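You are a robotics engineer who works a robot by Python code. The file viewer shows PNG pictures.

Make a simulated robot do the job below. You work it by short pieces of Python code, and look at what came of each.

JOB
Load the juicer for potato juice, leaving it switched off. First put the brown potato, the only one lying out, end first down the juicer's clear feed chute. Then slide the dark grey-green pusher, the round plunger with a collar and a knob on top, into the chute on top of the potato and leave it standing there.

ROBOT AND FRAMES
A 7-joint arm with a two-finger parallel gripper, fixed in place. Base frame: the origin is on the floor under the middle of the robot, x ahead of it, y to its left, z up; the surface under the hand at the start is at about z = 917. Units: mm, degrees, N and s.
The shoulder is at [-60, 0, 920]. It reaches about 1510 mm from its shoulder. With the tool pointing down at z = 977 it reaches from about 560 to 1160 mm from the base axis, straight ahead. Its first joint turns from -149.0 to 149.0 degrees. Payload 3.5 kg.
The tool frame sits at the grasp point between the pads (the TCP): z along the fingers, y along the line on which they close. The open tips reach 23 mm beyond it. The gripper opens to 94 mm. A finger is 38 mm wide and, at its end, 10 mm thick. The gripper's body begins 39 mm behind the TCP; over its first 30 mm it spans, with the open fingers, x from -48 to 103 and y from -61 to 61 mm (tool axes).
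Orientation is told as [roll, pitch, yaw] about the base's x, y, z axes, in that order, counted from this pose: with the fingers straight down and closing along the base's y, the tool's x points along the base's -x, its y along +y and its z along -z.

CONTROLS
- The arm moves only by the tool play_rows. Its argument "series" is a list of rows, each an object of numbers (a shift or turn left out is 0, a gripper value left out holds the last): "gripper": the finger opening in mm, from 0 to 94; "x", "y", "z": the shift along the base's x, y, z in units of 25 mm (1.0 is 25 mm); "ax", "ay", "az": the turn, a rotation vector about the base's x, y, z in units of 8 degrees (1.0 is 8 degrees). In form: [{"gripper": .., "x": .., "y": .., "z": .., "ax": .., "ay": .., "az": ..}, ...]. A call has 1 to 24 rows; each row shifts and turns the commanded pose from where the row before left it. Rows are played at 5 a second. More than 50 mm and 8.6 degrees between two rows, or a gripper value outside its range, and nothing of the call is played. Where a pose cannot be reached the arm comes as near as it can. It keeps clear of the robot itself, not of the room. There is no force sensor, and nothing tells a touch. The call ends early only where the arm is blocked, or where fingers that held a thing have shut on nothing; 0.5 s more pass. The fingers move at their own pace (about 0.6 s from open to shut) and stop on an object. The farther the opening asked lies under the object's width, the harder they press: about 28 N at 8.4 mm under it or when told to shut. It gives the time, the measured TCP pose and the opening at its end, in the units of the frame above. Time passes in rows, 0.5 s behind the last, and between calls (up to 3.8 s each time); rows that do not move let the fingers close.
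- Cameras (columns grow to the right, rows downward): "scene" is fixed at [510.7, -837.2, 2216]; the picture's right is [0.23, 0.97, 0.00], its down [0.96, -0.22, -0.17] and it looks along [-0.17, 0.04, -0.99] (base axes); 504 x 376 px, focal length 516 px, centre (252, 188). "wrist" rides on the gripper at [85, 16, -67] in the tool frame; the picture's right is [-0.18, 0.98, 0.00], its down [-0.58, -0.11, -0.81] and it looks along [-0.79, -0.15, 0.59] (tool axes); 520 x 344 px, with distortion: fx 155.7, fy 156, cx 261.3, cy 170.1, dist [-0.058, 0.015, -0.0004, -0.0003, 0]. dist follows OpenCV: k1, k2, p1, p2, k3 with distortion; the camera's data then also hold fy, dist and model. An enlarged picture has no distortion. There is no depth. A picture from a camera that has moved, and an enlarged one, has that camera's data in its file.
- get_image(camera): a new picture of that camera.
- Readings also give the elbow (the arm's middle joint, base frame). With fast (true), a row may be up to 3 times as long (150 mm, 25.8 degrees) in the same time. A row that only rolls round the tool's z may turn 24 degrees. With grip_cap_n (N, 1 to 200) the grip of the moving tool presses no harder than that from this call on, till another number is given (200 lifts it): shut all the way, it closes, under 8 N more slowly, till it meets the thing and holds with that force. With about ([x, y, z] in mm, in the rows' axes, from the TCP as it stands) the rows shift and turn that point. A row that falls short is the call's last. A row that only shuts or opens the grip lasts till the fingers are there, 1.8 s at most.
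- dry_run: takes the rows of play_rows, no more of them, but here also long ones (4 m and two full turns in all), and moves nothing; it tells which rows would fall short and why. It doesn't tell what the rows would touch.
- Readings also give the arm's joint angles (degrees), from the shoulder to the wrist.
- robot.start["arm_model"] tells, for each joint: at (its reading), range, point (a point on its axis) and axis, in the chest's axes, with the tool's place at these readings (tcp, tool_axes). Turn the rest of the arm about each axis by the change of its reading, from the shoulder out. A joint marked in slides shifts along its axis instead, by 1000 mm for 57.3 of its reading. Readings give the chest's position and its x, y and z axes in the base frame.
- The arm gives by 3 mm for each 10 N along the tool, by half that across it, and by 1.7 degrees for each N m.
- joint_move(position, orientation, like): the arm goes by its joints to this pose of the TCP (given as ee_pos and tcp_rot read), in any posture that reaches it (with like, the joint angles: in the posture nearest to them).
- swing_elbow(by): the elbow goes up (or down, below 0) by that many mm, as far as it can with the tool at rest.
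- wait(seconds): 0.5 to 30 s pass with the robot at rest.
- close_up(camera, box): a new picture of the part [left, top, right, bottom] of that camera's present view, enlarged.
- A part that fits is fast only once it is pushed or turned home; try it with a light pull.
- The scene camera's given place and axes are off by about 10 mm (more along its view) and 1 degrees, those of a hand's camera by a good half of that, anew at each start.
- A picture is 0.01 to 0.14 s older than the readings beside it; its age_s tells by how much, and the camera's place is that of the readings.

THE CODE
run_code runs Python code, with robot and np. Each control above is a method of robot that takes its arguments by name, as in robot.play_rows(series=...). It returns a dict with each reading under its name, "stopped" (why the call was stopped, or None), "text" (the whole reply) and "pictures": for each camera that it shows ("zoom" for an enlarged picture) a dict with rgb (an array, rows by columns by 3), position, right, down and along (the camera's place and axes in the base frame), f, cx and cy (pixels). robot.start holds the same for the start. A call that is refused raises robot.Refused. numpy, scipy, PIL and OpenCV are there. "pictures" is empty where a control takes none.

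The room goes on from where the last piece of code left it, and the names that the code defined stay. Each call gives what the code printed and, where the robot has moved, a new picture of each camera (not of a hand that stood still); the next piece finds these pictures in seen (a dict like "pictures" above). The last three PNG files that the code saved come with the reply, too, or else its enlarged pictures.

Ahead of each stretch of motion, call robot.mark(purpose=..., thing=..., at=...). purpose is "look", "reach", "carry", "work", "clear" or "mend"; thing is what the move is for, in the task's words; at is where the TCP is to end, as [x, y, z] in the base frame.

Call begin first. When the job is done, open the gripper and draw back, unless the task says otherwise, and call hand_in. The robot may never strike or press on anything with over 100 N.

Request:
begin()

```text
The code runs in /workdir/runs/start0.
clock: 0.0
ee_pos: [950.3, -229.1, 1071.5]
tcp_rot: [0.0, -0.1, -0.1]
gripper_width: 94.1
joint angles: [12.8, 107.4, 13.7, 17.5, 0.0, -107.4, -12.8]
elbow: [858.3, -208.4, 1214.4]
chest position: [-60.6, 0.2, 919.1]
chest axes: [[1.0, 0.0, 0.0001], [0.0, 1.0, 0.0002], [-0.0001, -0.0002, 1.0]]
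at 0 s; pictures: scene, wrist
```

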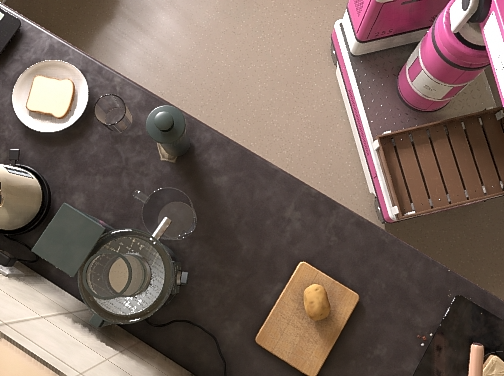

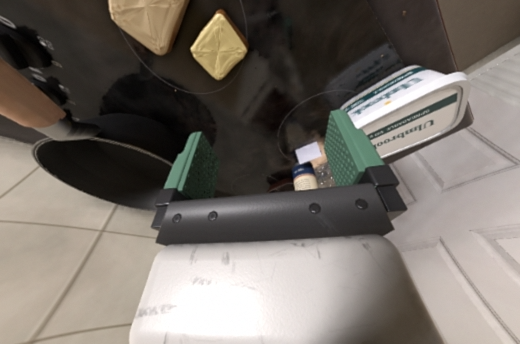

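```python
print(robot.start.keys())
for k,v in robot.start.items():
    if k!='pictures': print(k, v)
for k,p in robot.start['pictures'].items():
    print(k,{a:b for a,b in p.items() if a!='rgb'})
a=robot.close_up(camera='scene',box=[20,180,220,340])
b=robot.close_up(camera='scene',box=[120,90,220,180])
c=robot.close_up(camera='scene',box=[265,260,365,340])
for r in (a,b,c):
    print({a:b for a,b in r['pictures']['zoom'].items() if a!='rgb'}, r['pictures']['zoom']['rgb'].shape)
```

```text
dict_keys(['stopped', 'text', 'clock', 'ee_pos', 'tcp_rot', 'gripper_width', 'joint angles', 'elbow', 'chest position', 'chest axes', 'pictures', 'arm_model'])
stopped None
text clock: 0.0
ee_pos: [950.3, -229.1, 1071.5]
tcp_rot: [0.0, -0.1, -0.1]
gripper_width: 94.1
joint angles: [12.8, 107.4, 13.7, 17.5, 0.0, -107.4, -12.8]
elbow: [858.3, -208.4, 1214.4]
chest position: [-60.6, 0.2, 919.1]
chest axes: [[1.0, 0.0, 0.0001], [0.0, 1.0, 0.0002], [-0.0001, -0.0002, 1.0]]
clock 0.0
ee_pos [950.3, -229.1, 1071.5]
tcp_rot [0.0, -0.1, -0.1]
gripper_width 94.1
joint angles [12.8, 107.4, 13.7, 17.5, 0.0, -107.4, -12.8]
elbow [858.3, -208.4, 1214.4]
chest position [-60.6, 0.2, 919.1]
chest axes [[1.0, 0.0, 0.0001], [0.0, 1.0, 0.0002], [-0.0001, -0.0002, 1.0]]
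arm_model {'at': [12.77, 107.38, 13.73, 17.54, -0.01, -107.38, -12.77], 'range': [[-147.0, 147.0], [38.0, 138.0], [0.0, 23.0], [0.0, 23.0], [-164.0, 164.0], [-115.0, 115.0], [-172.0, 172.0]], 'point': [[0.1, 0.2, -129.1], [0.1, 0.2, 0.9], [614.1, -139.0, 198.0], [917.7, -207.8, 295.4], [917.7, -207.8, 295.4], [1010.8, -228.9, 325.3], [1010.8, -228.9, 260.3]], 'axis': [[-0.0001, -0.0002, -1.0], [-0.2211, -0.9752, 0.0002], [0.9307, -0.211, 0.2987], [0.9307, -0.211, 0.2987], [0.9307, -0.211, 0.2987], [-0.2211, -0.9752, 0.0003], [0.0, -0.0003, -1.0]], 'slides': [False, False, True, True, False, False, False], 'tcp': [1010.8, -229.0, 153.3], 'tool_axes': [[-1.0, 0.0001, 0.0], [0.0001, 1.0, -0.0003], [0.0, -0.0003, -1.0]]}
scene {'position': array([ 510.7, -837.2, 2216. ]), 'right': array([0.2251, 0.9743, 0.    ]), 'down': array([ 0.9598, -0.2218, -0.1719]), 'along': array([-0.1675,  0.0387, -0.9851]), 'f': 516.5, 'cx': 252.0, 'cy': 188.0, 'age_s': 0.044}
wrist {'position': array([ 866.2, -213. , 1138.2]), 'right': array([ 1.845e-01,  9.828e-01, -8.000e-04]), 'down': array([ 0.5816, -0.1085,  0.8063]), 'along': array([ 0.7923, -0.1492, -0.5916]), 'f': 155.7, 'cx': 261.3, 'cy': 170.1, 'fy': 156.0, 'dist': array([-0.058 ,  0.015 , -0.0004, -0.0003,  0.    ]), 'model': 'radial', 'age_s': 0.033}
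{'position': array([ 510.7, -837.2, 2216. ]), 'right': array([0.2251, 0.9743, 0.    ]), 'down': array([ 0.9598, -0.2218, -0.1719]), 'along': array([-0.1675,  0.0387, -0.9851]), 'f': 1213.8, 'cx': 562.2, 'cy': 18.8, 'age_s': 0.044} (376, 504, 3)
{'position': array([ 510.7, -837.2, 2216. ]), 'right': array([0.2251, 0.9743, 0.    ]), 'down': array([ 0.9598, -0.2218, -0.1719]), 'along': array([-0.1675,  0.0387, -0.9851]), 'f': 2157.9, 'cx': 594.6, 'cy': 409.4, 'age_s': 0.044} (376, 504, 3)
{'position': array([ 510.7, -837.2, 2216. ]), 'right': array([0.2251, 0.9743, 0.    ]), 'down': array([ 0.9598, -0.2218, -0.1719]), 'along': array([-0.1675,  0.0387, -0.9851]), 'f': 2427.7, 'cx': -44.1, 'cy': -338.4, 'age_s': 0.044} (376, 504, 3)
at 0 s; pictures: 002_zoom.png, 003_zoom.png, 004_zoom.png
```

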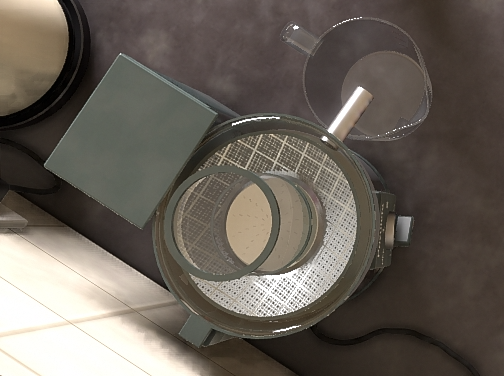

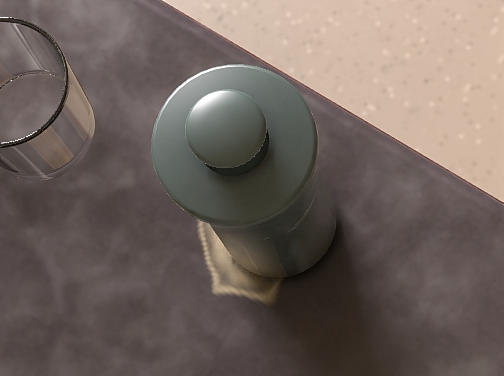

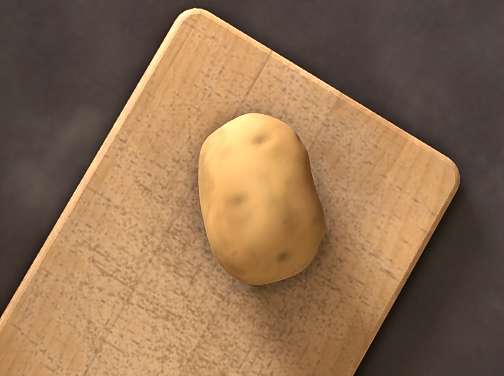

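```python
from PIL import Image
import cv2
S=robot.start['pictures']['scene']
def ray(p,u,v):
    if 'dist' in p and p.get('dist') is not None:
        K=np.array([[p['f'],0,p['cx']],[0,p.get('fy',p['f']),p['cy']],[0,0,1]])
        x,y=cv2.undistortPointsIter(np.array([[[u,v]]],float),K,np.array(p['dist']),None,None,(3,100,1e-9))[0,0]
    else:
        x=(u-p['cx'])/p['f']; y=(v-p['cy'])/p['f']
    d=np.array(p['right'])*x+np.array(p['down'])*y+np.array(p['along'])
    return np.array(p['position'],float),d/np.linalg.norm(d)
def hit(p,u,v,z):
    o,d=ray(p,u,v); return o+d*(z-o[2])/d[2]
def proj(p,P):
    P=np.atleast_2d(np.array(P,float))-p['position']
    c=np.stack([P@p['right'],P@p['down'],P@p['along']],1)
    x=c[:,0]/c[:,2];y=c[:,1]/c[:,2]
    if p.get('dist') is not None:
        k1,k2,p1,p2,k3=p['dist'];r2=x*x+y*y;g=1+k1*r2+k2*r2**2+k3*r2**3
        x,y=x*g+2*p1*x*y+p2*(r2+2*x*x),y*g+p1*(r2+2*y*y)+2*p2*x*y
    return np.stack([p['cx']+p['f']*x,p['cy']+p.get('fy',p['f'])*y],1)
np.set_printoptions(precision=1,suppress=True)
ZA,ZB,ZC=[r['pictures']['zoom'] for r in (a,b,c)]
print('potato',[hit(ZC,*q,955) for q in [(261,198),(255,113),(262,285),(199,190),(323,205)]])
print('pusher base',[hit(ZB,*q,917) for q in [(280,220),(338,220),(280,278)]])
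for z in (1050,1100,1150): print(z,'collar',hit(ZB,234,143,z),hit(ZB,151,143,z),'knob',hit(ZB,227,128,z))
for z in (1100,1150,1200,1250,1300,1350): print(z,'chute',hit(ZA,222,224,z),hit(ZA,165,224,z),'disc',hit(ZA,269,224,z))
print('edge',hit(S,40,28,917),hit(S,440,283,917))
print('wall',hit(S,0,248,917),hit(S,195,375,917))
Image.fromarray(S['rgb']).resize((1512,1128),Image.LANCZOS).save('s.png')
z1=robot.close_up(camera='scene',box=[80,240,164,310])['pictures']['zoom']
Image.fromarray(z1['rgb']).resize((1008,752),Image.LANCZOS).save('z1.png')
Image.fromarray(robot.start['pictures']['wrist']['rgb']).resize((1040,688),Image.LANCZOS).save('w.png')
```

```text
potato [array([ 600.5, -699. ,  955. ]), array([ 558.7, -691.5,  955. ]), array([ 642.2, -709.1,  955. ]), array([ 589.6, -728.7,  955. ]), array([ 610.9, -669.2,  955. ])]
pusher base [array([ 129.6, -949.5,  917. ]), array([ 137.7, -914.5,  917. ]), array([ 165.8, -956.9,  917. ])]
1050 collar [ 119.2 -954.2 1050. ] [ 108.8 -999.5 1050. ] knob [ 109.8 -956.3 1050. ]
1100 collar [ 136.  -949.2 1100. ] [ 126.  -992.6 1100. ] knob [ 127.  -951.2 1100. ]
1150 collar [ 152.8 -944.2 1150. ] [ 143.2 -985.6 1150. ] knob [ 144.2 -946.1 1150. ]
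1100 chute [  435.5 -1136.4  1100. ] [  423.9 -1186.7  1100. ] disc [  445.1 -1094.9  1100. ]
1150 chute [  438.9 -1123.   1150. ] [  427.8 -1171.1  1150. ] disc [  448.  -1083.3  1150. ]
1200 chute [  442.2 -1109.6  1200. ] [  431.7 -1155.4  1200. ] disc [  451.  -1071.8  1200. ]
1250 chute [  445.6 -1096.2  1250. ] [  435.5 -1139.7  1250. ] disc [  453.9 -1060.2  1250. ]
1300 chute [  449.  -1082.8  1300. ] [  439.4 -1124.1  1300. ] disc [  456.9 -1048.7  1300. ]
1350 chute [  452.4 -1069.4  1350. ] [  443.3 -1108.4  1350. ] disc [  459.8 -1037.1  1350. ]
edge [ -266.1 -1244.9   917. ] [ 626.9 -386.8  917. ]
wall [  296.4 -1434.9   917. ] [  703.1 -1022.2   917. ]
at 0 s; pictures: s.png, z1.png, w.png
```

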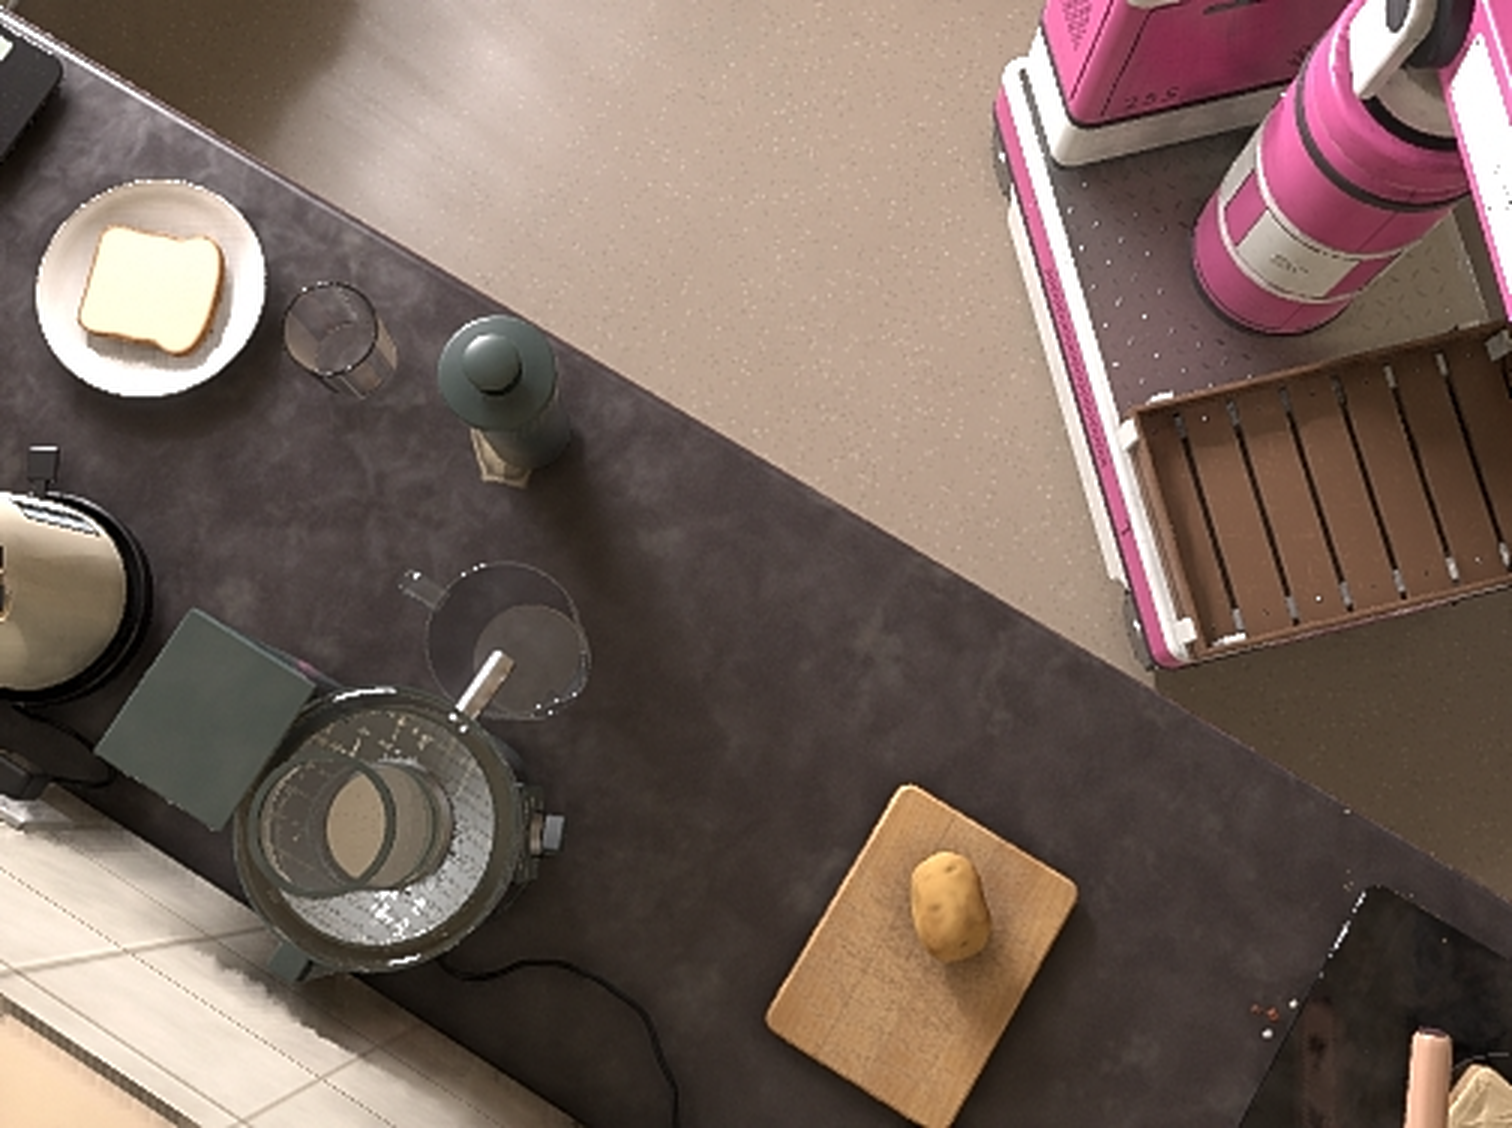

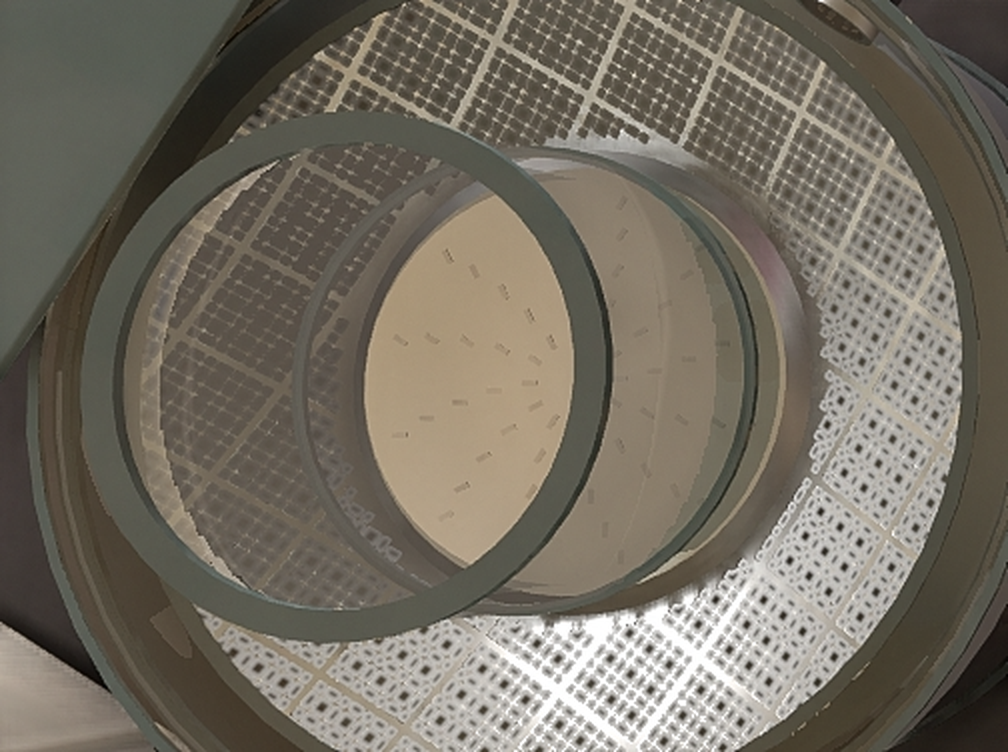

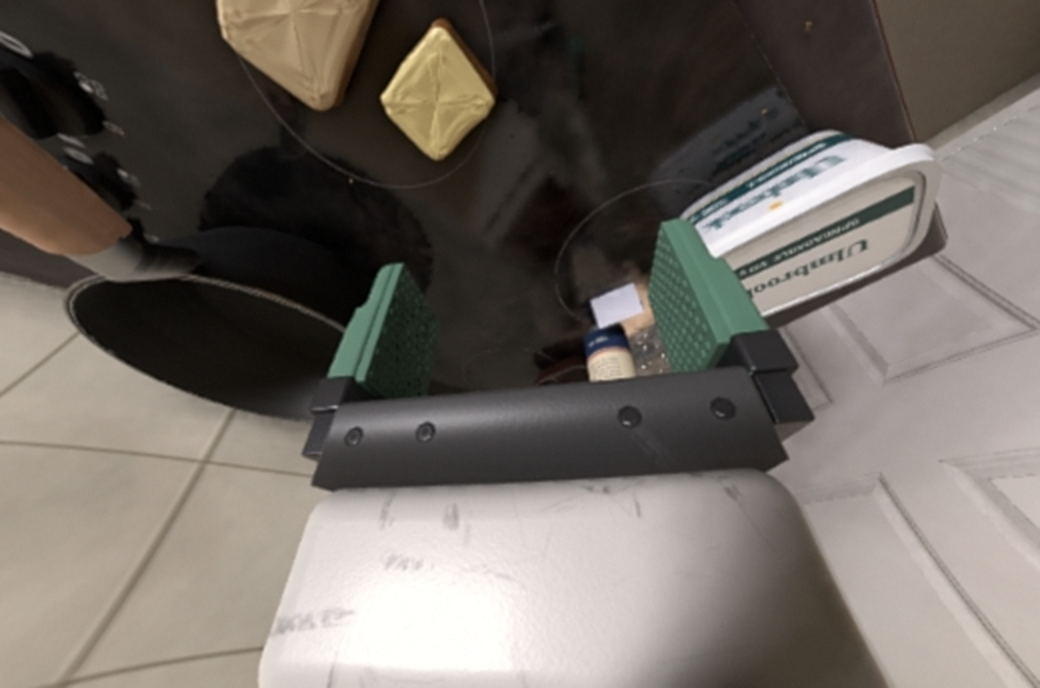

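```python
from scipy.spatial.transform import Rotation as Rot, Slerp
from scipy.interpolate import CubicSpline, PchipInterpolator
R0=np.diag([-1.,1,-1])
def RR(rpy): return Rot.from_euler('xyz',rpy,degrees=True)
def Rtool(rpy): return RR(rpy).as_matrix()@R0
zp=robot.close_up(camera='scene',box=[275,270,359,333])['pictures']['zoom']
im=zp['rgb'].copy()
m=np.zeros(im.shape[:2],np.uint8)
c0=proj(zp,[600.5,-699,955])[0]
cv2.ellipse(m,(int(c0[0]),int(c0[1])),(100,130),-10,0,360,int(cv2.GC_PR_BGD),-1)
cv2.ellipse(m,(int(c0[0]),int(c0[1])),(76,108),-10,0,360,int(cv2.GC_PR_FGD),-1)
cv2.ellipse(m,(int(c0[0]),int(c0[1])),(64,98),-10,0,360,int(cv2.GC_FGD),-1)
cv2.grabCut(im,m,None,np.zeros((1,65)),np.zeros((1,65)),5,cv2.GC_INIT_WITH_MASK)
mm=((m==1)|(m==3)).astype(np.uint8)
cn=max(cv2.findContours(mm,cv2.RETR_EXTERNAL,cv2.CHAIN_APPROX_NONE)[0],key=len)[:,0]
cv2.polylines(im,[cn],True,(0,0,255),1)
Image.fromarray(im).resize((1008,752),Image.LANCZOS).save('p.png')
PC=np.array([hit(zp,u,v,960) for u,v in cn])[:,:2]
for ang in range(-20,21,4):
    d=np.array([np.cos(np.radians(ang)),np.sin(np.radians(ang))]);n=np.array([-d[1],d[0]])
    print(ang,round(np.ptp(PC@d),1),round(np.ptp(PC@n),1))
print(cv2.fitEllipse(PC.astype(np.float32)))
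cmd={'p':np.array(robot.start['ee_pos'],float),'r':RR(robot.start['tcp_rot'])}
def plan(pts,rots,n,grip=None,start=None):
    st=start or cmd
    P=np.array([st['p']]+[np.array(p,float) for p in pts])
    Rs=Rot.concatenate([st['r']]+[r if isinstance(r,Rot) else RR(r) for r in rots])
    seg=np.maximum(np.linalg.norm(np.diff(P,axis=0),axis=1)/50,np.degrees((Rs[1:]*Rs[:-1].inv()).magnitude())/8.6)+1e-6
    s=np.r_[0,np.cumsum(seg)];s/=s[-1]
    t=(np.arange(n)+.5)/n; v=np.sin(np.pi/2*np.clip(np.minimum(t,1-t)/.25,0,1)); u=np.r_[0,np.cumsum(v)];u/=u[-1]
    Q=PchipInterpolator(s,P)(u); Rq=Slerp(s,Rs)(np.clip(u,0,1))
    rows=[]
    for i in range(n):
        d=(Q[i+1]-Q[i])/25; w=np.degrees((Rq[i+1]*Rq[i].inv()).as_rotvec())/8
        r=dict(x=float(d[0]),y=float(d[1]),z=float(d[2]),ax=float(w[0]),ay=float(w[1]),az=float(w[2]))
        if grip is not None: r['gripper']=float(grip[i] if hasattr(grip,'__len__') else grip)
        rows.append(r)
    print('max step',round(max(25*np.linalg.norm([r['x'],r['y'],r['z']]) for r in rows),1),round(max(8*np.linalg.norm([r['ax'],r['ay'],r['az']]) for r in rows),1))
    return rows,{'p':P[-1],'r':Rs[-1]}
log=[]
def go(pts,rots,n,grip=None,**kw):
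    rows,end=plan(pts,rots,n,grip)
    r=robot.play_rows(series=rows,**kw); cmd.update(end); log.append(r); print(r['text']); return r
rows,e=plan([[860,-350,1145],[720,-570,1140],[638,-699,1055]],[[0,3,0],[0,10,-1],[0,15,-2]],20)
print(robot.dry_run(series=rows)['text'])
# pan handle height: intersect the wrist ray with the plane seen from the scene camera
W=robot.start['pictures']['wrist']
o,d1=ray(S,477,346);_,d2=ray(S,475,375);nn=np.cross(d1,d2)
for q in [(2,85),(50,120)]:
    ow,dw=ray(W,*q);print(ow+dw*((o-ow)@nn)/(dw@nn))
```

```text
-20 84.5 67.0
-16 84.6 65.1
-12 84.5 63.4
-8 84.6 62.1
-4 84.3 60.9
0 83.7 60.2
4 83.0 61.6
8 82.7 63.6
12 82.2 65.5
16 81.6 67.3
20 81.1 69.3
((600.5817260742188, -700.5684204101562), (62.09367370605469, 86.5958251953125), 86.47058868408203)
max step 38.0 1.1
would fall short: row 2, 3, 4, 5, 6, 7, 8, 9, 10, 11, 12, 13, 14, 15, 16 (row 2: the arm would meet the robot's body; short by 14.0 mm and 0.0 degrees; no clear posture reaches the last pose from here; it does with the tool turned by [-14.0, 0.0, 4.0] degrees about the base axes)
[ 884.1 -423.9 1014.2]
[ 914.4 -434.8 1012.3]
at 0 s; pictures: scene, wrist, p.png
```

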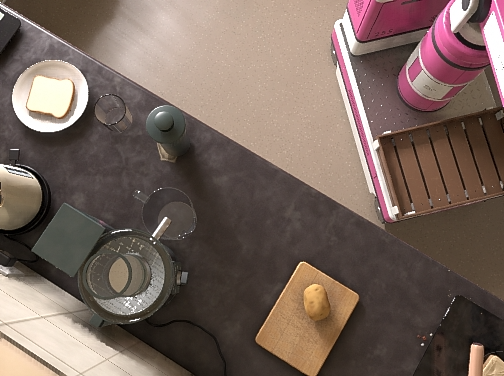

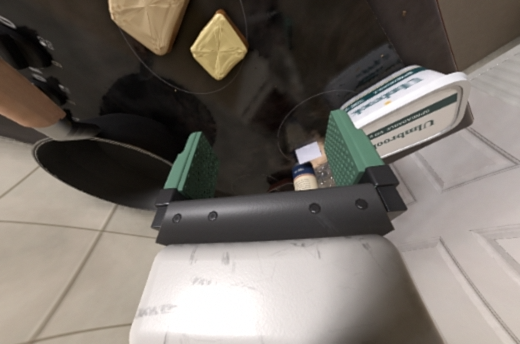

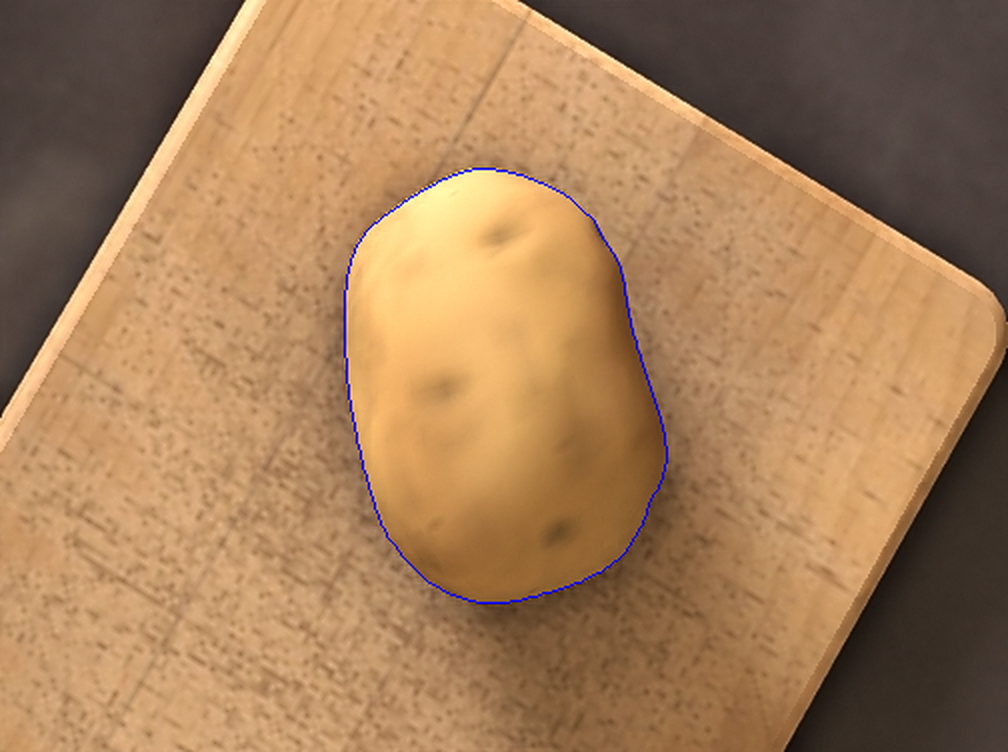

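```python
SH=np.array([-60.5,0.4,920.])
def ik(p,r):
    R=(r if isinstance(r,Rot) else RR(r)).as_matrix()@R0
    w=np.array(p,float)-172*R[:,2]-SH; L=np.linalg.norm(w);u=w/L
    j1=-np.degrees(np.arctan2(u[1],u[0]));j2=90+np.degrees(np.arcsin(u[2]))
    a0=np.array([u[1],-u[0],0]);a0/=np.linalg.norm(a0)
    a=np.cross(R[:,2],u);a/=np.linalg.norm(a)
    j6=-np.degrees(np.arccos(u@R[:,2]));j5=np.degrees(np.arctan2(np.cross(a0,a)@u,a0@a))
    j7=np.degrees(np.arctan2(np.cross(-a,R[:,1])@R[:,2],-a@R[:,1]))
    return np.array([j1,j2,L,j5,j6,j7])
print(ik(cmd['p'],cmd['r']))
def dry(poses):
    p,r=cmd['p'],cmd['r'];rows=[]
    for q,e in poses:
        e=e if isinstance(e,Rot) else RR(e)
        d=(np.array(q)-p)/25;w=np.degrees((e*r.inv()).as_rotvec())/8
        rows.append(dict(x=float(d[0]),y=float(d[1]),z=float(d[2]),ax=float(w[0]),ay=float(w[1]),az=float(w[2])));p,r=np.array(q,float),e
    print(p,r.as_euler('xyz',degrees=True),ik(p,r),robot.dry_run(series=rows)['text'])
via=([720,-570,1080],[0,-8,0])
for t in (0,5,8,10,12,15):
    dry([via,([612,-700,965],[0,0,-2]),([612,-700,965],[0,t,-2])])
for t in (0,3,5):
    dry([via,([620,-700,1030],[0,t,-2])])
```

```text
[  12.8  107.3 1085.6    0.  -107.2  -12.7]
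[ 612. -700.  965.] [ 0.  0. -2.] [  46.2  102.6  994.9    0.  -102.6  -44.2] every row is in reach
[ 612. -700.  965.] [ 0.  5. -2.] [  45.6  102.4 1005.4   -3.6 -106.   -44.4] every row is in reach
[ 612. -700.  965.] [ 0.  8. -2.] [  45.2  102.3 1011.5   -5.8 -108.1  -44.7] every row is in reach
[ 612. -700.  965.] [-0. 10. -2.] [  45.   102.2 1015.5   -7.2 -109.4  -44.9] every row is in reach
[ 612. -700.  965.] [ 0. 12. -2.] [  44.7  102.1 1019.5   -8.7 -110.7  -45.2] every row is in reach
[ 612. -700.  965.] [ 0. 15. -2.] [  44.4  101.9 1025.4  -10.9 -112.7  -45.7] every row is in reach
[ 620. -700. 1030.] [ 0.  0. -2.] [  45.8  106.1 1016.4    0.  -106.1  -43.8] every row is in reach
[ 620. -700. 1030.] [ 0.  3. -2.] [  45.5  106.  1022.6   -2.2 -108.2  -44.1] every row is in reach
[ 620. -700. 1030.] [ 0.  5. -2.] [  45.2  105.9 1026.7   -3.6 -109.5  -44.3] every row is in reach
at 0 s; pictures: scene, wrist
```

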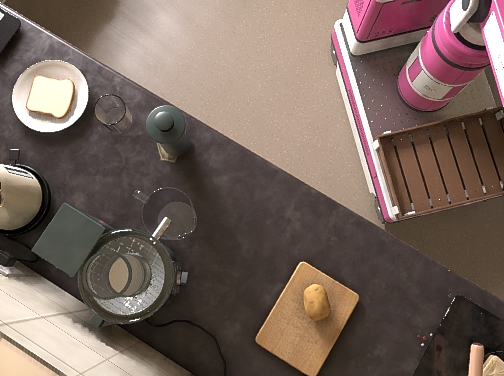

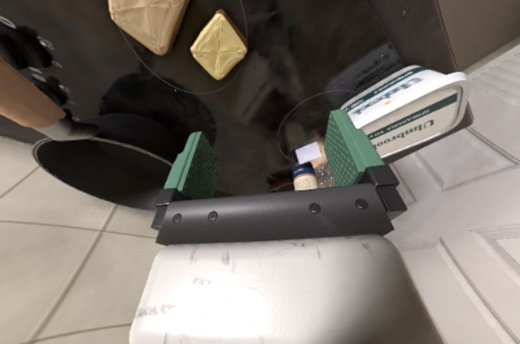

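```python
pts=[[870,-345,1112],[730,-550,1105],[628,-700,1048]];rots=[[0,-5,0],[0,-1,-1],[0,7,-2]]
rows,e=plan(pts,rots,18)
t=robot.dry_run(series=rows)['text'];print(t)
if 'every row' in t:
    robot.mark(purpose='reach',thing='brown potato',at=[612,-700,965])
    r1=go(pts,rots,18)
    W1=r1['pictures']['wrist']
    Image.fromarray(W1['rgb']).resize((1040,688),Image.LANCZOS).save('w.png')
```

```text
max step 40.1 1.7
would fall short: row 10, 11, 12, 13, 14, 15, 16, 17, 18 (row 10: the arm would meet the robot's body; short by 30.0 mm and 0.0 degrees; another posture of the arm reaches the last pose)
at 0 s; pictures: scene, wrist
```

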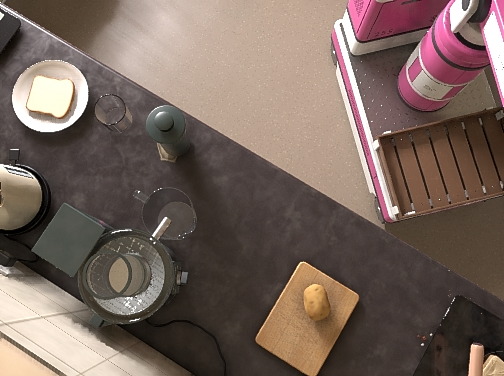

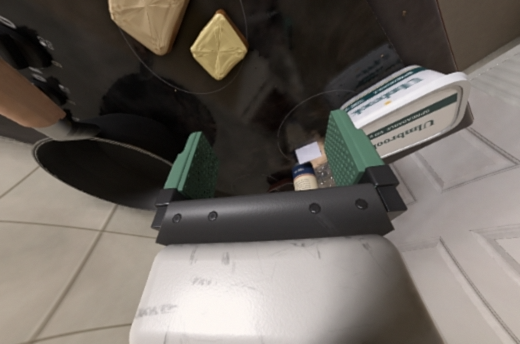

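```python
for pts,rots in [([[870,-345,1105],[735,-555,1092],[628,-700,1045]],[[0,-5,0],[0,-3,-1],[0,4,-2]]),
                 ([[870,-345,1105],[735,-555,1092],[628,-700,1045]],[[0,-5,0],[0,-5,-1],[0,2,-2]])]:
    rows,e=plan(pts,rots,18)
    t=robot.dry_run(series=rows)['text'];print(t)
    if 'every row' in t:
        robot.mark(purpose='reach',thing='brown potato',at=[612,-700,965])
        r1=go(pts,rots,18)
        W1=r1['pictures']['wrist']
        Image.fromarray(W1['rgb']).resize((1040,688),Image.LANCZOS).save('w.png')
        break
```

```text
max step 39.7 1.5
every row is in reach
max step 39.7 1.5
clock: 4.7
ee_pos: [628.0, -699.7, 1045.8]
tcp_rot: [0.1, 4.1, -1.6]
gripper_width: 94.1
joint angles: [44.9, 106.8, 12.5, 15.8, -2.9, -109.8, -44.2]
elbow: [576.2, -631.7, 1188.1]
joints allow a turn about the tool's z of: [0.0, -120.0]
chest position: [-59.9, -0.2, 919.7]
chest axes: [[1.0, -0.0001, 0.0003], [0.0001, 1.0, 0.0009], [-0.0003, -0.0009, 1.0]]
Traceback (most recent call last):
  File "code6", line 8, in <module>
    W1=r1['pictures']['wrist']
       ~~~~~~~~~~~~~~^^^^^^^^^
KeyError: 'wrist'
at 5 s; pictures: scene, wrist
```

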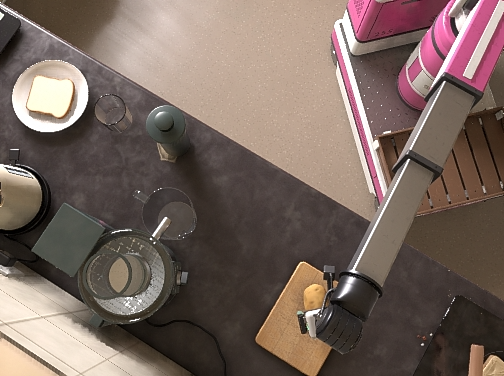

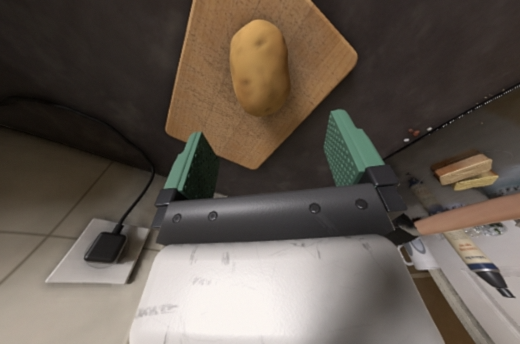

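```python
W1=seen['wrist'];S1=seen['scene']
def zoom(cam,box,name=None,k=2):
    z=robot.close_up(camera=cam,box=box)['pictures']['zoom']
    if name:
        h,w=z['rgb'].shape[:2];Image.fromarray(z['rgb']).resize((w*k,h*k),Image.LANCZOS).save(name)
    print({a:(np.round(b,4).tolist() if hasattr(b,'shape') else b) for a,b in z.items() if a!='rgb'})
    return z
W1a=zoom('wrist',[150,0,380,175],'a.png')
W1b=zoom('wrist',[145,90,415,260],'b.png')
S1a=zoom('scene',[280,262,380,345],'c.png')
```

```text
{'position': [548.6, -681.8, 1118.0], 'right': [0.2097, 0.9777, -0.0097], 'down': [0.6329, -0.1281, 0.7636], 'along': [0.7453, -0.1663, -0.6457], 'f': 292.2, 'cx': 252.2, 'cy': 337.0, 'age_s': 0.044}
{'position': [548.6, -681.8, 1118.0], 'right': [0.2097, 0.9777, -0.0097], 'down': [0.6329, -0.1281, 0.7636], 'along': [0.7453, -0.1663, -0.6457], 'f': 285.2, 'cx': 222.3, 'cy': 163.4, 'age_s': 0.044}
{'position': [510.7, -837.2, 2216.0], 'right': [0.2251, 0.9743, 0.0], 'down': [0.9598, -0.2218, -0.1719], 'along': [-0.1675, 0.0387, -0.9851], 'f': 2339.9, 'cx': -101.3, 'cy': -335.2, 'age_s': 0.023}
at 5 s; pictures: a.png, b.png, c.png
```

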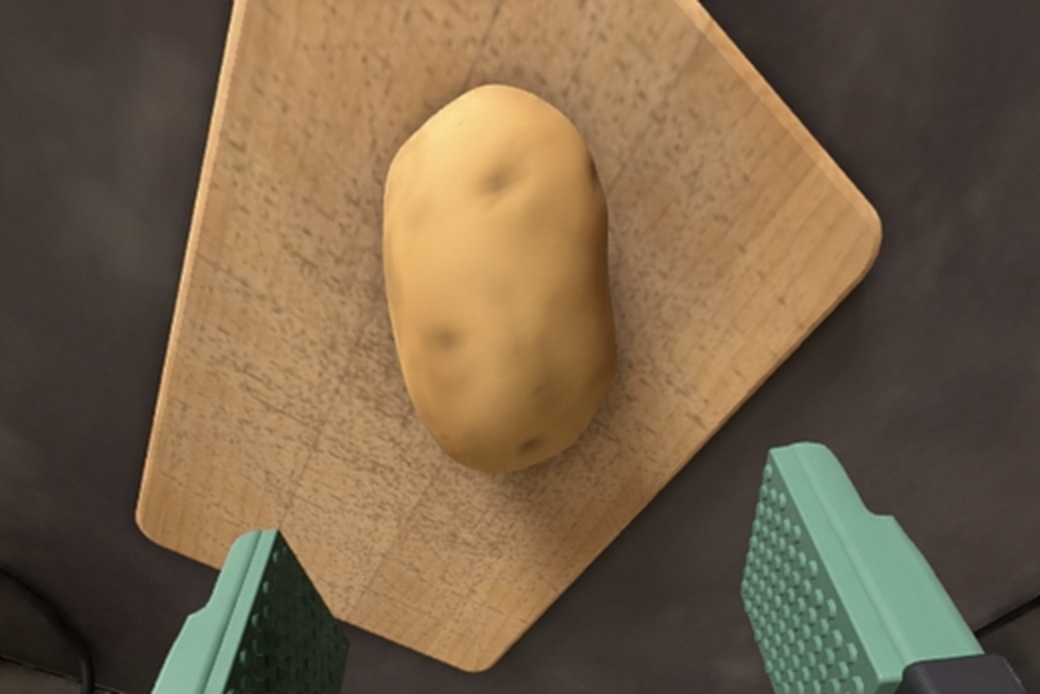

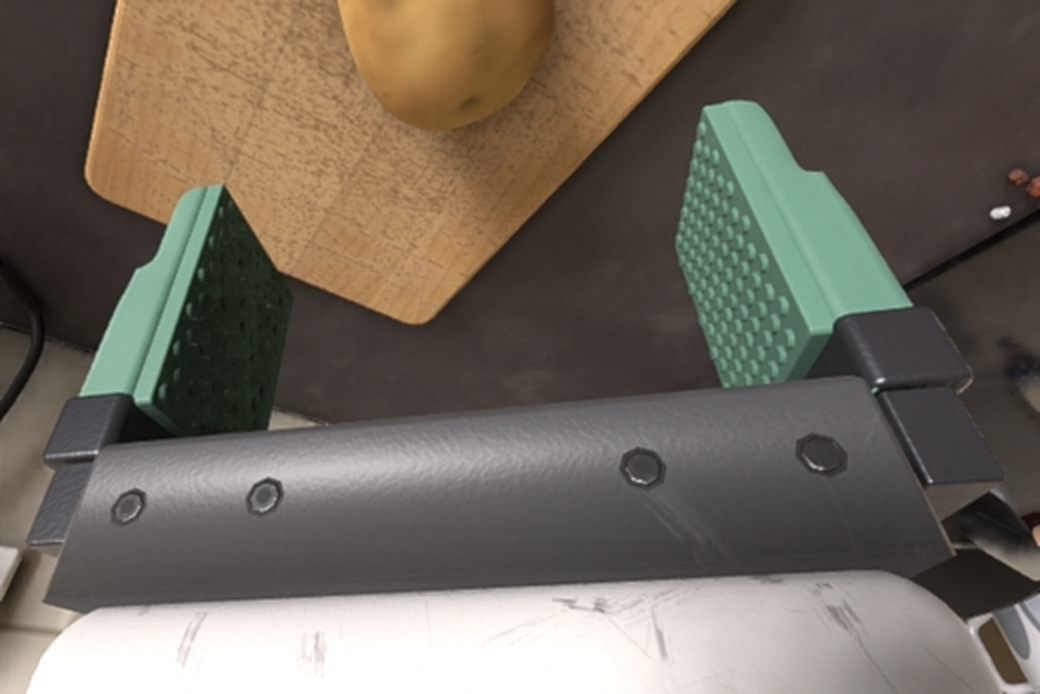

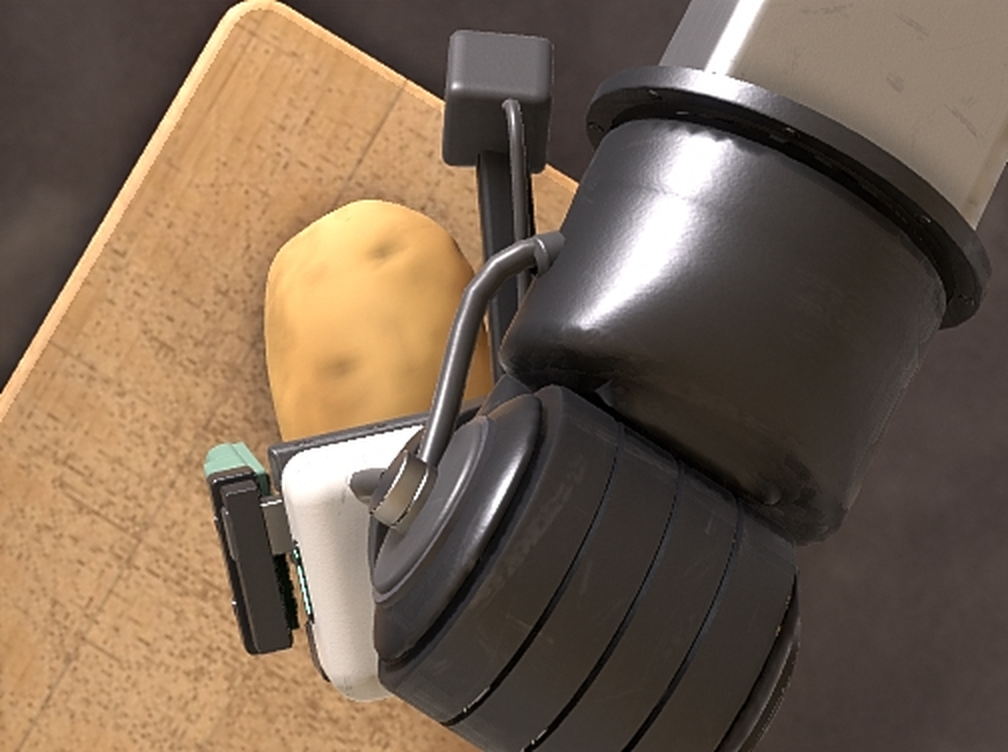

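```python
def tri(obs):
    A=np.zeros((3,3));b=np.zeros(3)
    for o,d in obs:
        M=np.eye(3)-np.outer(d,d);A+=M;b+=M@o
    X=np.linalg.solve(A,b)
    return X,[round(float(np.linalg.norm(np.cross(X-o,d))),1) for o,d in obs]
T1=np.array(r1['ee_pos']);R1=Rtool(r1['tcp_rot'])
fc={(19,47,23):(704,107),(-19,47,23):(675,245),(19,-47,23):(223,185),(-19,-47,23):(294,294)}
for k,v in fc.items():
    o,d=ray(W1b,v[0]/2,v[1]/2);o=R1.T@(o-T1);d=R1.T@d
    print(k,v,2*proj(W1b,T1+R1@np.array(k))[0], o+d*(k[1]-o[1])/d[1])
for v,y in [((811,334),47),((137,403),-47),((862,378),52),((100,448),-52)]:
    o,d=ray(W1b,v[0]/2,v[1]/2);o=R1.T@(o-T1);d=R1.T@d;print(v,o+d*(y-o[1])/d[1])
print('finger in scene',2*proj(S1a,T1+R1@np.array([19,-47,23])),'seen (242,444)')
for z in (917,925,935,945):
    A=[hit(W1a,440,114,z),hit(W1a,70.5,265.5,z),hit(W1a,239,335.5,z)]
    B=[hit(ZC,459,172,z),hit(S,767/3,1020/3,z),hit(S,938/3,1133/3,z)]
    print(z,[a-b for a,b in zip(A,B)],np.linalg.norm(A[0]-A[1]),np.linalg.norm(B[0]-B[1]))
for z in (975,985,995):
    print(z,[hit(W1a,a[0]/2,a[1]/2,z)-hit(zp,b[0]/2,b[1]/2,z) for a,b in [((495,181),(497,236)),((444,340),(440,384)),((529,445),(557,531))]])
ol=np.array([(495,84),(450,100),(415,130),(390,163),(384,220),(387,290),(396,360),(412,420),(445,458),(490,473),(540,463),(580,435),(605,395),(617,345),(611,280),(607,210),(592,155),(570,115),(535,93)])/2
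from scipy.optimize import least_squares
def ell_res(x,cam,ol):
    Rm=Rot.from_euler('z',x[3],degrees=True).as_matrix();ax=np.array([43,30.7,x[4]]);out=[]
    for u,v in ol:
        o,d=ray(cam,u,v);o=Rm.T@(o-x[:3])/ax;d=Rm.T@d/ax;d/=np.linalg.norm(d)
        out.append(30*(np.linalg.norm(np.cross(o,d))-1))
    return out+[(x[4]-28)]
f=least_squares(ell_res,[600,-700,960,0,28],args=(W1a,ol));print(f.x,f.fun)
```

```text
(19, 47, 23) (704, 107) [686.4 114.9] [25.3 47.  15.7]
(-19, 47, 23) (675, 245) [660.8 260.1] [-7.1 47.  16.4]
(19, -47, 23) (223, 185) [195.4 191.6] [ 12.3 -47.   32.9]
(-19, -47, 23) (294, 294) [274.9 307. ] [-27.1 -47.   33.8]
(811, 334) [ 25.6  47.  -28.9]
(137, 403) [ 14.6 -47.  -22.4]
(862, 378) [ 21.9  52.  -33.1]
(100, 448) [ 13.2 -52.  -29. ]
finger in scene [[241.6 442.4]] seen (242,444)
917 [array([-0.4, -0.2,  0. ]), array([ 3.6, -0.6,  0. ]), array([2.8, 1.6, 0. ])] 275.8826453147632 274.8111356032877
925 [array([-2.3, -2.3,  0. ]), array([0. , 6.4, 0. ]), array([-4.7,  4.7,  0. ])] 264.9022415211408 273.11868827085794
935 [array([-4.8, -4.9,  0. ]), array([-4.4, 15.2,  0. ]), array([-13.9,   8.6,   0. ])] 251.17673677911273 271.00312910532074
945 [array([-7.2, -7.6,  0. ]), array([-8.8, 24. ,  0. ]), array([-23.2,  12.6,   0. ])] 237.45123203708474 268.8875699397835
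975 [array([0.5, 5.3, 0. ]), array([0.1, 5.8, 0. ]), array([-3.7,  4.7,  0. ])]
985 [array([-0.7,  7. ,  0. ]), array([-2.6,  8.6,  0. ]), array([-8.1,  6.6,  0. ])]
995 [array([-1.8,  8.8,  0. ]), array([-5.2, 11.4,  0. ]), array([-12.5,   8.5,   0. ])]
[ 603.2 -696.2  948.    -9.3   28.1] [-0.  -0.2  0.3  1.4 -0.3 -2.  -1.3  1.3  1.1 -0.5 -0.9  0.4  1.1  0.4
 -2.2 -0.7  0.3  0.9  0.2  0.1]
at 5 s; pictures: none, as the robot has not moved
```

```python
def wcam(z,r): 
    z=dict(z);z['T']=np.array(r['ee_pos'],float);z['R']=Rtool(r['tcp_rot']);return z
W1,W1a,W1b=[wcam(z,r1) for z in (W1,W1a,W1b)]
def cor(c,x):
    c=dict(c)
    if 'T' in c: dp=c['R']@x[0:3];dR=Rot.from_rotvec(c['R']@np.radians(x[3:6])).as_matrix()
    else: dp=x[6:9];dR=Rot.from_rotvec(np.radians(x[9:12])).as_matrix()
    c['position']=c['position']+dp
    for k in ('right','down','along'): c[k]=dR@c[k]
    return c
F1=wcam(zoom('wrist',[305,100,405,190],'a.png'),r1)
F2=wcam(zoom('wrist',[150,122,250,205],'b.png'),r1)
# rectify the board in both cameras
def rect(c,z,x0=480,x1=800,y0=-850,y1=-560,s=2):
    X,Y=np.meshgrid(np.arange(x0,x1,1/s),np.arange(y0,y1,1/s),indexing='ij')
    uv=proj(c,np.c_[X.ravel(),Y.ravel(),np.full(X.size,z)]).reshape(X.shape+(2,)).astype(np.float32)-.5
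    return cv2.remap(c['rgb'],uv[...,0],uv[...,1],cv2.INTER_CUBIC)
Image.fromarray(np.hstack([rect(W1a,917),rect(ZC,917)])).save('c.png')
```

```text
{'position': [548.6, -681.8, 1118.0], 'right': [0.2097, 0.9777, -0.0097], 'down': [0.6329, -0.1281, 0.7636], 'along': [0.7453, -0.1663, -0.6457], 'f': 573.7, 'cx': -99.0, 'cy': 270.1, 'age_s': 0.044}
{'position': [548.6, -681.8, 1118.0], 'right': [0.2097, 0.9777, -0.0097], 'down': [0.6329, -0.1281, 0.7636], 'along': [0.7453, -0.1663, -0.6457], 'f': 632.2, 'cx': 515.8, 'cy': 200.7, 'age_s': 0.044}
at 5 s; pictures: a.png, b.png, c.png
```

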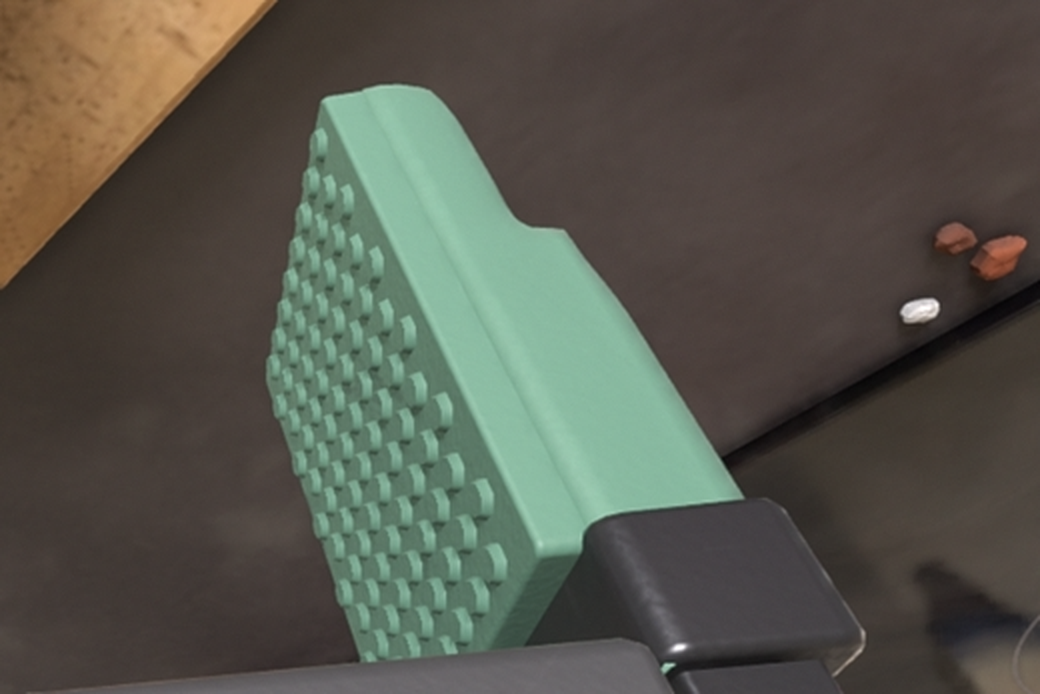

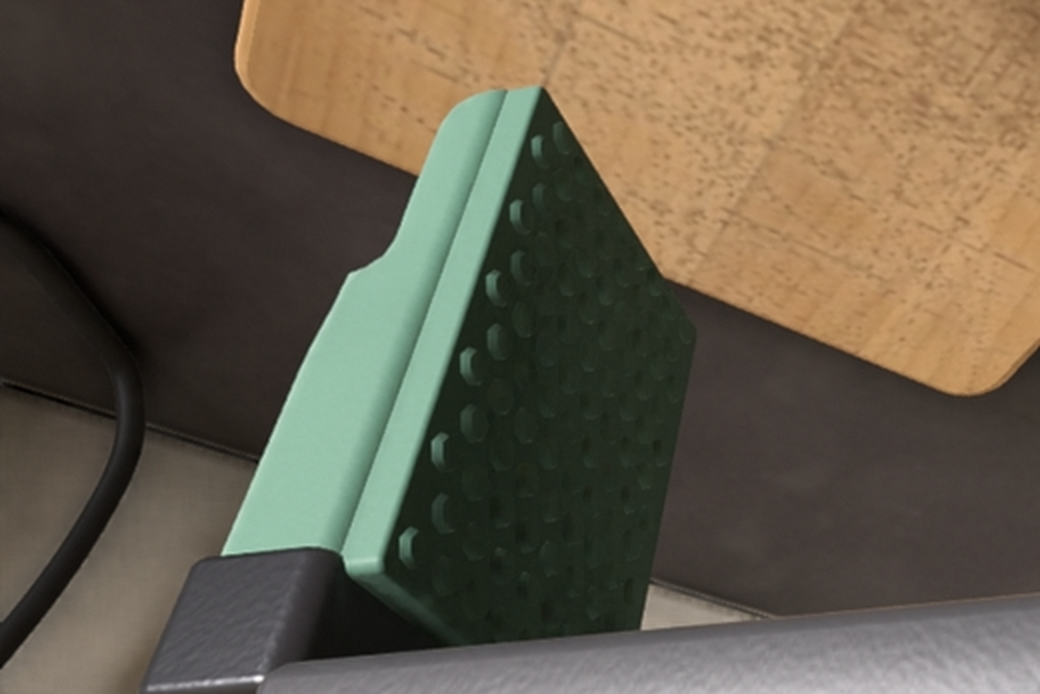

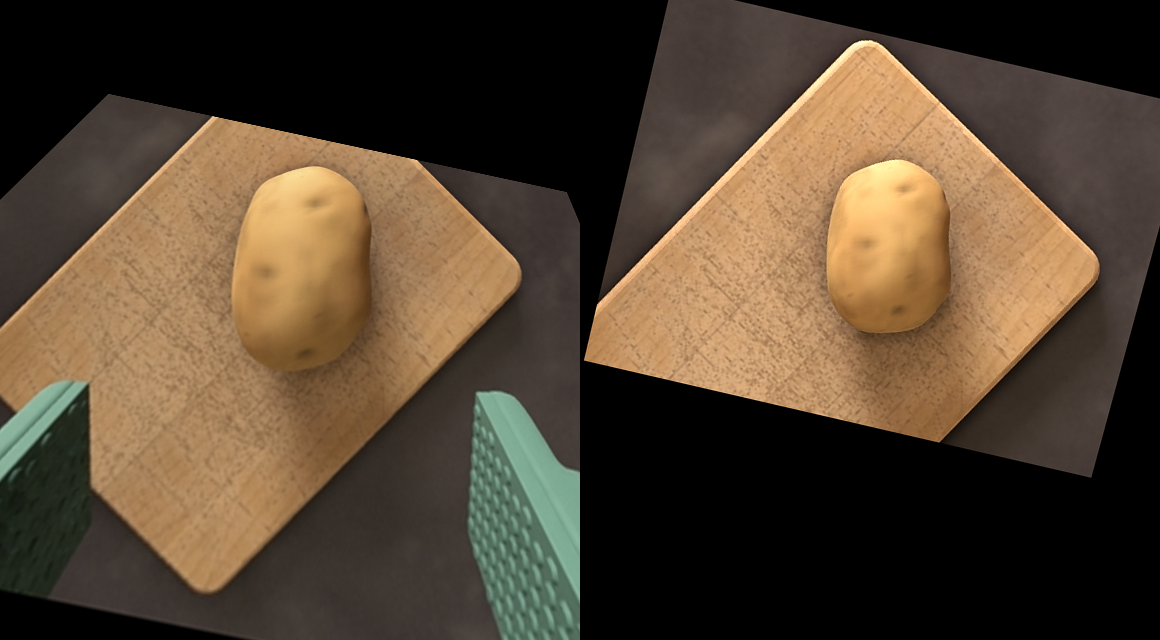

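```python
def hp(im):
    g=cv2.cvtColor(im,cv2.COLOR_RGB2GRAY).astype(np.float32);return cv2.GaussianBlur(g,(0,0),1)-cv2.GaussianBlur(g,(0,0),6)
A,B=hp(rect(W1a,917)),hp(rect(ZC,917))
tracks=[]  # (name,[(cam,u,v,sigma_px)],plane)
for (cx,cy) in [(200,190),(150,250),(190,270),(100,300),(130,340),(190,350),(410,220),(450,270),(410,310),(390,350),(230,380),(70,330)]:
    t=B[cy-18:cy+19,cx-18:cx+19];s=A[cy-34:cy+35,cx-34:cx+35]
    m=cv2.matchTemplate(s,t,cv2.TM_CCOEFF_NORMED);_,q,_,l=cv2.minMaxLoc(m)
    print(cx,cy,round(q,2),l[0]-16,l[1]-16)
    if q>.5:
        Pb=[480+cy/2,-850+cx/2,917];Pa=[480+(cy+l[1]-16)/2,-850+(cx+l[0]-16)/2,917]
        tracks.append(('b',[(ZC,*proj(ZC,Pb)[0],1),(W1a,*proj(W1a,Pa)[0],.7)],'board'))
for a_,b_ in [((495,181),(497,236)),((444,340),(440,384)),((529,445),(557,531))]:
    tracks.append(('eye',[(W1a,a_[0]/2,a_[1]/2,2),(zp,b_[0]/2,b_[1]/2,2)],None))
fing=[(F1,321,99,(1,1,0)),(F1,268,380,(-1,1,0)),(F1,537,556,(1,1,1)),(F2,543,86,(1,-1,0)),(F2,697,329,(-1,-1,0)),(F2,383,572,(1,-1,1))]
toolobs=[(S1a,121,222,T1,R1,(1,-1,0),94.1)]
def fpt(x,s,w=94.1): return np.array([s[0]*x[12],s[1]*(w/2+x[13]),x[15] if s[2] else x[14]])
def ba(tracks,extra=None,e0=[],x0=None):
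    n=len(tracks);ne=len(e0)
    xi=np.r_[np.zeros(12),18.5,.8,23,-24,917] if x0 is None else x0[:17]
    X0=[tri([ray(cor(c,xi),u,v) for c,u,v,s in t[1]])[0] for t in tracks]
    def res(x):
        out=[x[0:3]/3.5,x[3:6]/.4,x[6:9]/np.array([7,7,14]),x[9:12]/.6,(x[12:16]-[18.7,.8,23,-24])/np.array([.6,.5,.7,5])]
        for c,u,v,s in fing: out.append((proj(cor(c,x),c['T']+c['R']@fpt(x,s))[0]-[u,v])/(1.5 if s[0]>0 else 3))
        for c,u,v,T,R,s,w in toolobs: out.append((proj(cor(c,x),T+R@fpt(x,s,w))[0]-[u,v])/2)
        for i,t in enumerate(tracks):
            X=x[17+ne+3*i:20+ne+3*i]
            for c,u,v,s in t[1]: out.append((proj(cor(c,x),X)[0]-[u,v])/s)
            if t[2]=='board': out.append([(X[2]-x[16])/.2])
        if extra: out.append(extra(x,x[17:17+ne]))
        return np.concatenate(out)
    f=least_squares(res,np.r_[xi,e0,np.ravel(X0)],loss='soft_l1',f_scale=2)
    sd=np.sqrt(np.diag(np.linalg.pinv(f.jac.T@f.jac)))
    print('wrist',f.x[:6].round(2).tolist(),'scene',f.x[6:12].round(2).tolist(),'fing',f.x[12:16],'board',f.x[16].round(1),'cost',round(f.cost,1));print('sd',sd[:17+ne])
    return f
f=ba(tracks);X=f.x
print(X[17:].reshape(-1,3)[-3:])
g=least_squares(ell_res,[600,-700,960,0,28],args=(cor(W1a,X),ol));print(g.x)
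PC=np.array([hit(cor(zp,X),u,v,g.x[2]) for u,v in cn])[:,:2];print(PC.min(0),PC.max(0),(PC.min(0)+PC.max(0))/2)
for xx in range(565,645,5):
    s=PC[abs(PC[:,0]-xx)<.5];print(xx,s[:,1].min().round(1),s[:,1].max().round(1)) if len(s) else 0
```

```text
200 190 0.93 3 5
150 250 0.96 1 5
190 270 0.95 2 5
100 300 0.97 0 5
130 340 0.96 0 6
190 350 0.96 1 6
410 220 0.94 3 7
450 270 0.97 3 7
410 310 0.94 2 7
390 350 0.95 2 7
230 380 0.93 1 7
70 330 0.96 -1 5
wrist [35.52, -25.72, 6.33, 0.43, 0.08, 1.01] scene [-5.03, 4.04, -10.79, -1.18, 1.43, -1.23] fing [ 45.5  -6.8  23.  -48.9] board 917.9 cost 657.0
sd [ 5.9  0.9  1.9  0.3  0.4  0.5  7.1  6.9 15.1  0.3  0.4  0.4  4.9  1.
  0.7  1.7  2.9]
[[ 538.  -717.4  951.8]
 [ 562.8 -736.4  960.3]
 [ 595.6 -721.6  957.1]]
[ 518.4 -663.9 1113.2   81.2   28. ]
[ 521.7 -765.1] [ 593.9 -712.9] [ 557.8 -739. ]
565 -765.0 -713.5
570 -765.0 -713.2
575 -764.7 -713.6
580 -763.2 -715.5
585 -760.7 -719.8
590 -756.7 -724.0
at 5 s; pictures: none, as the robot has not moved
```

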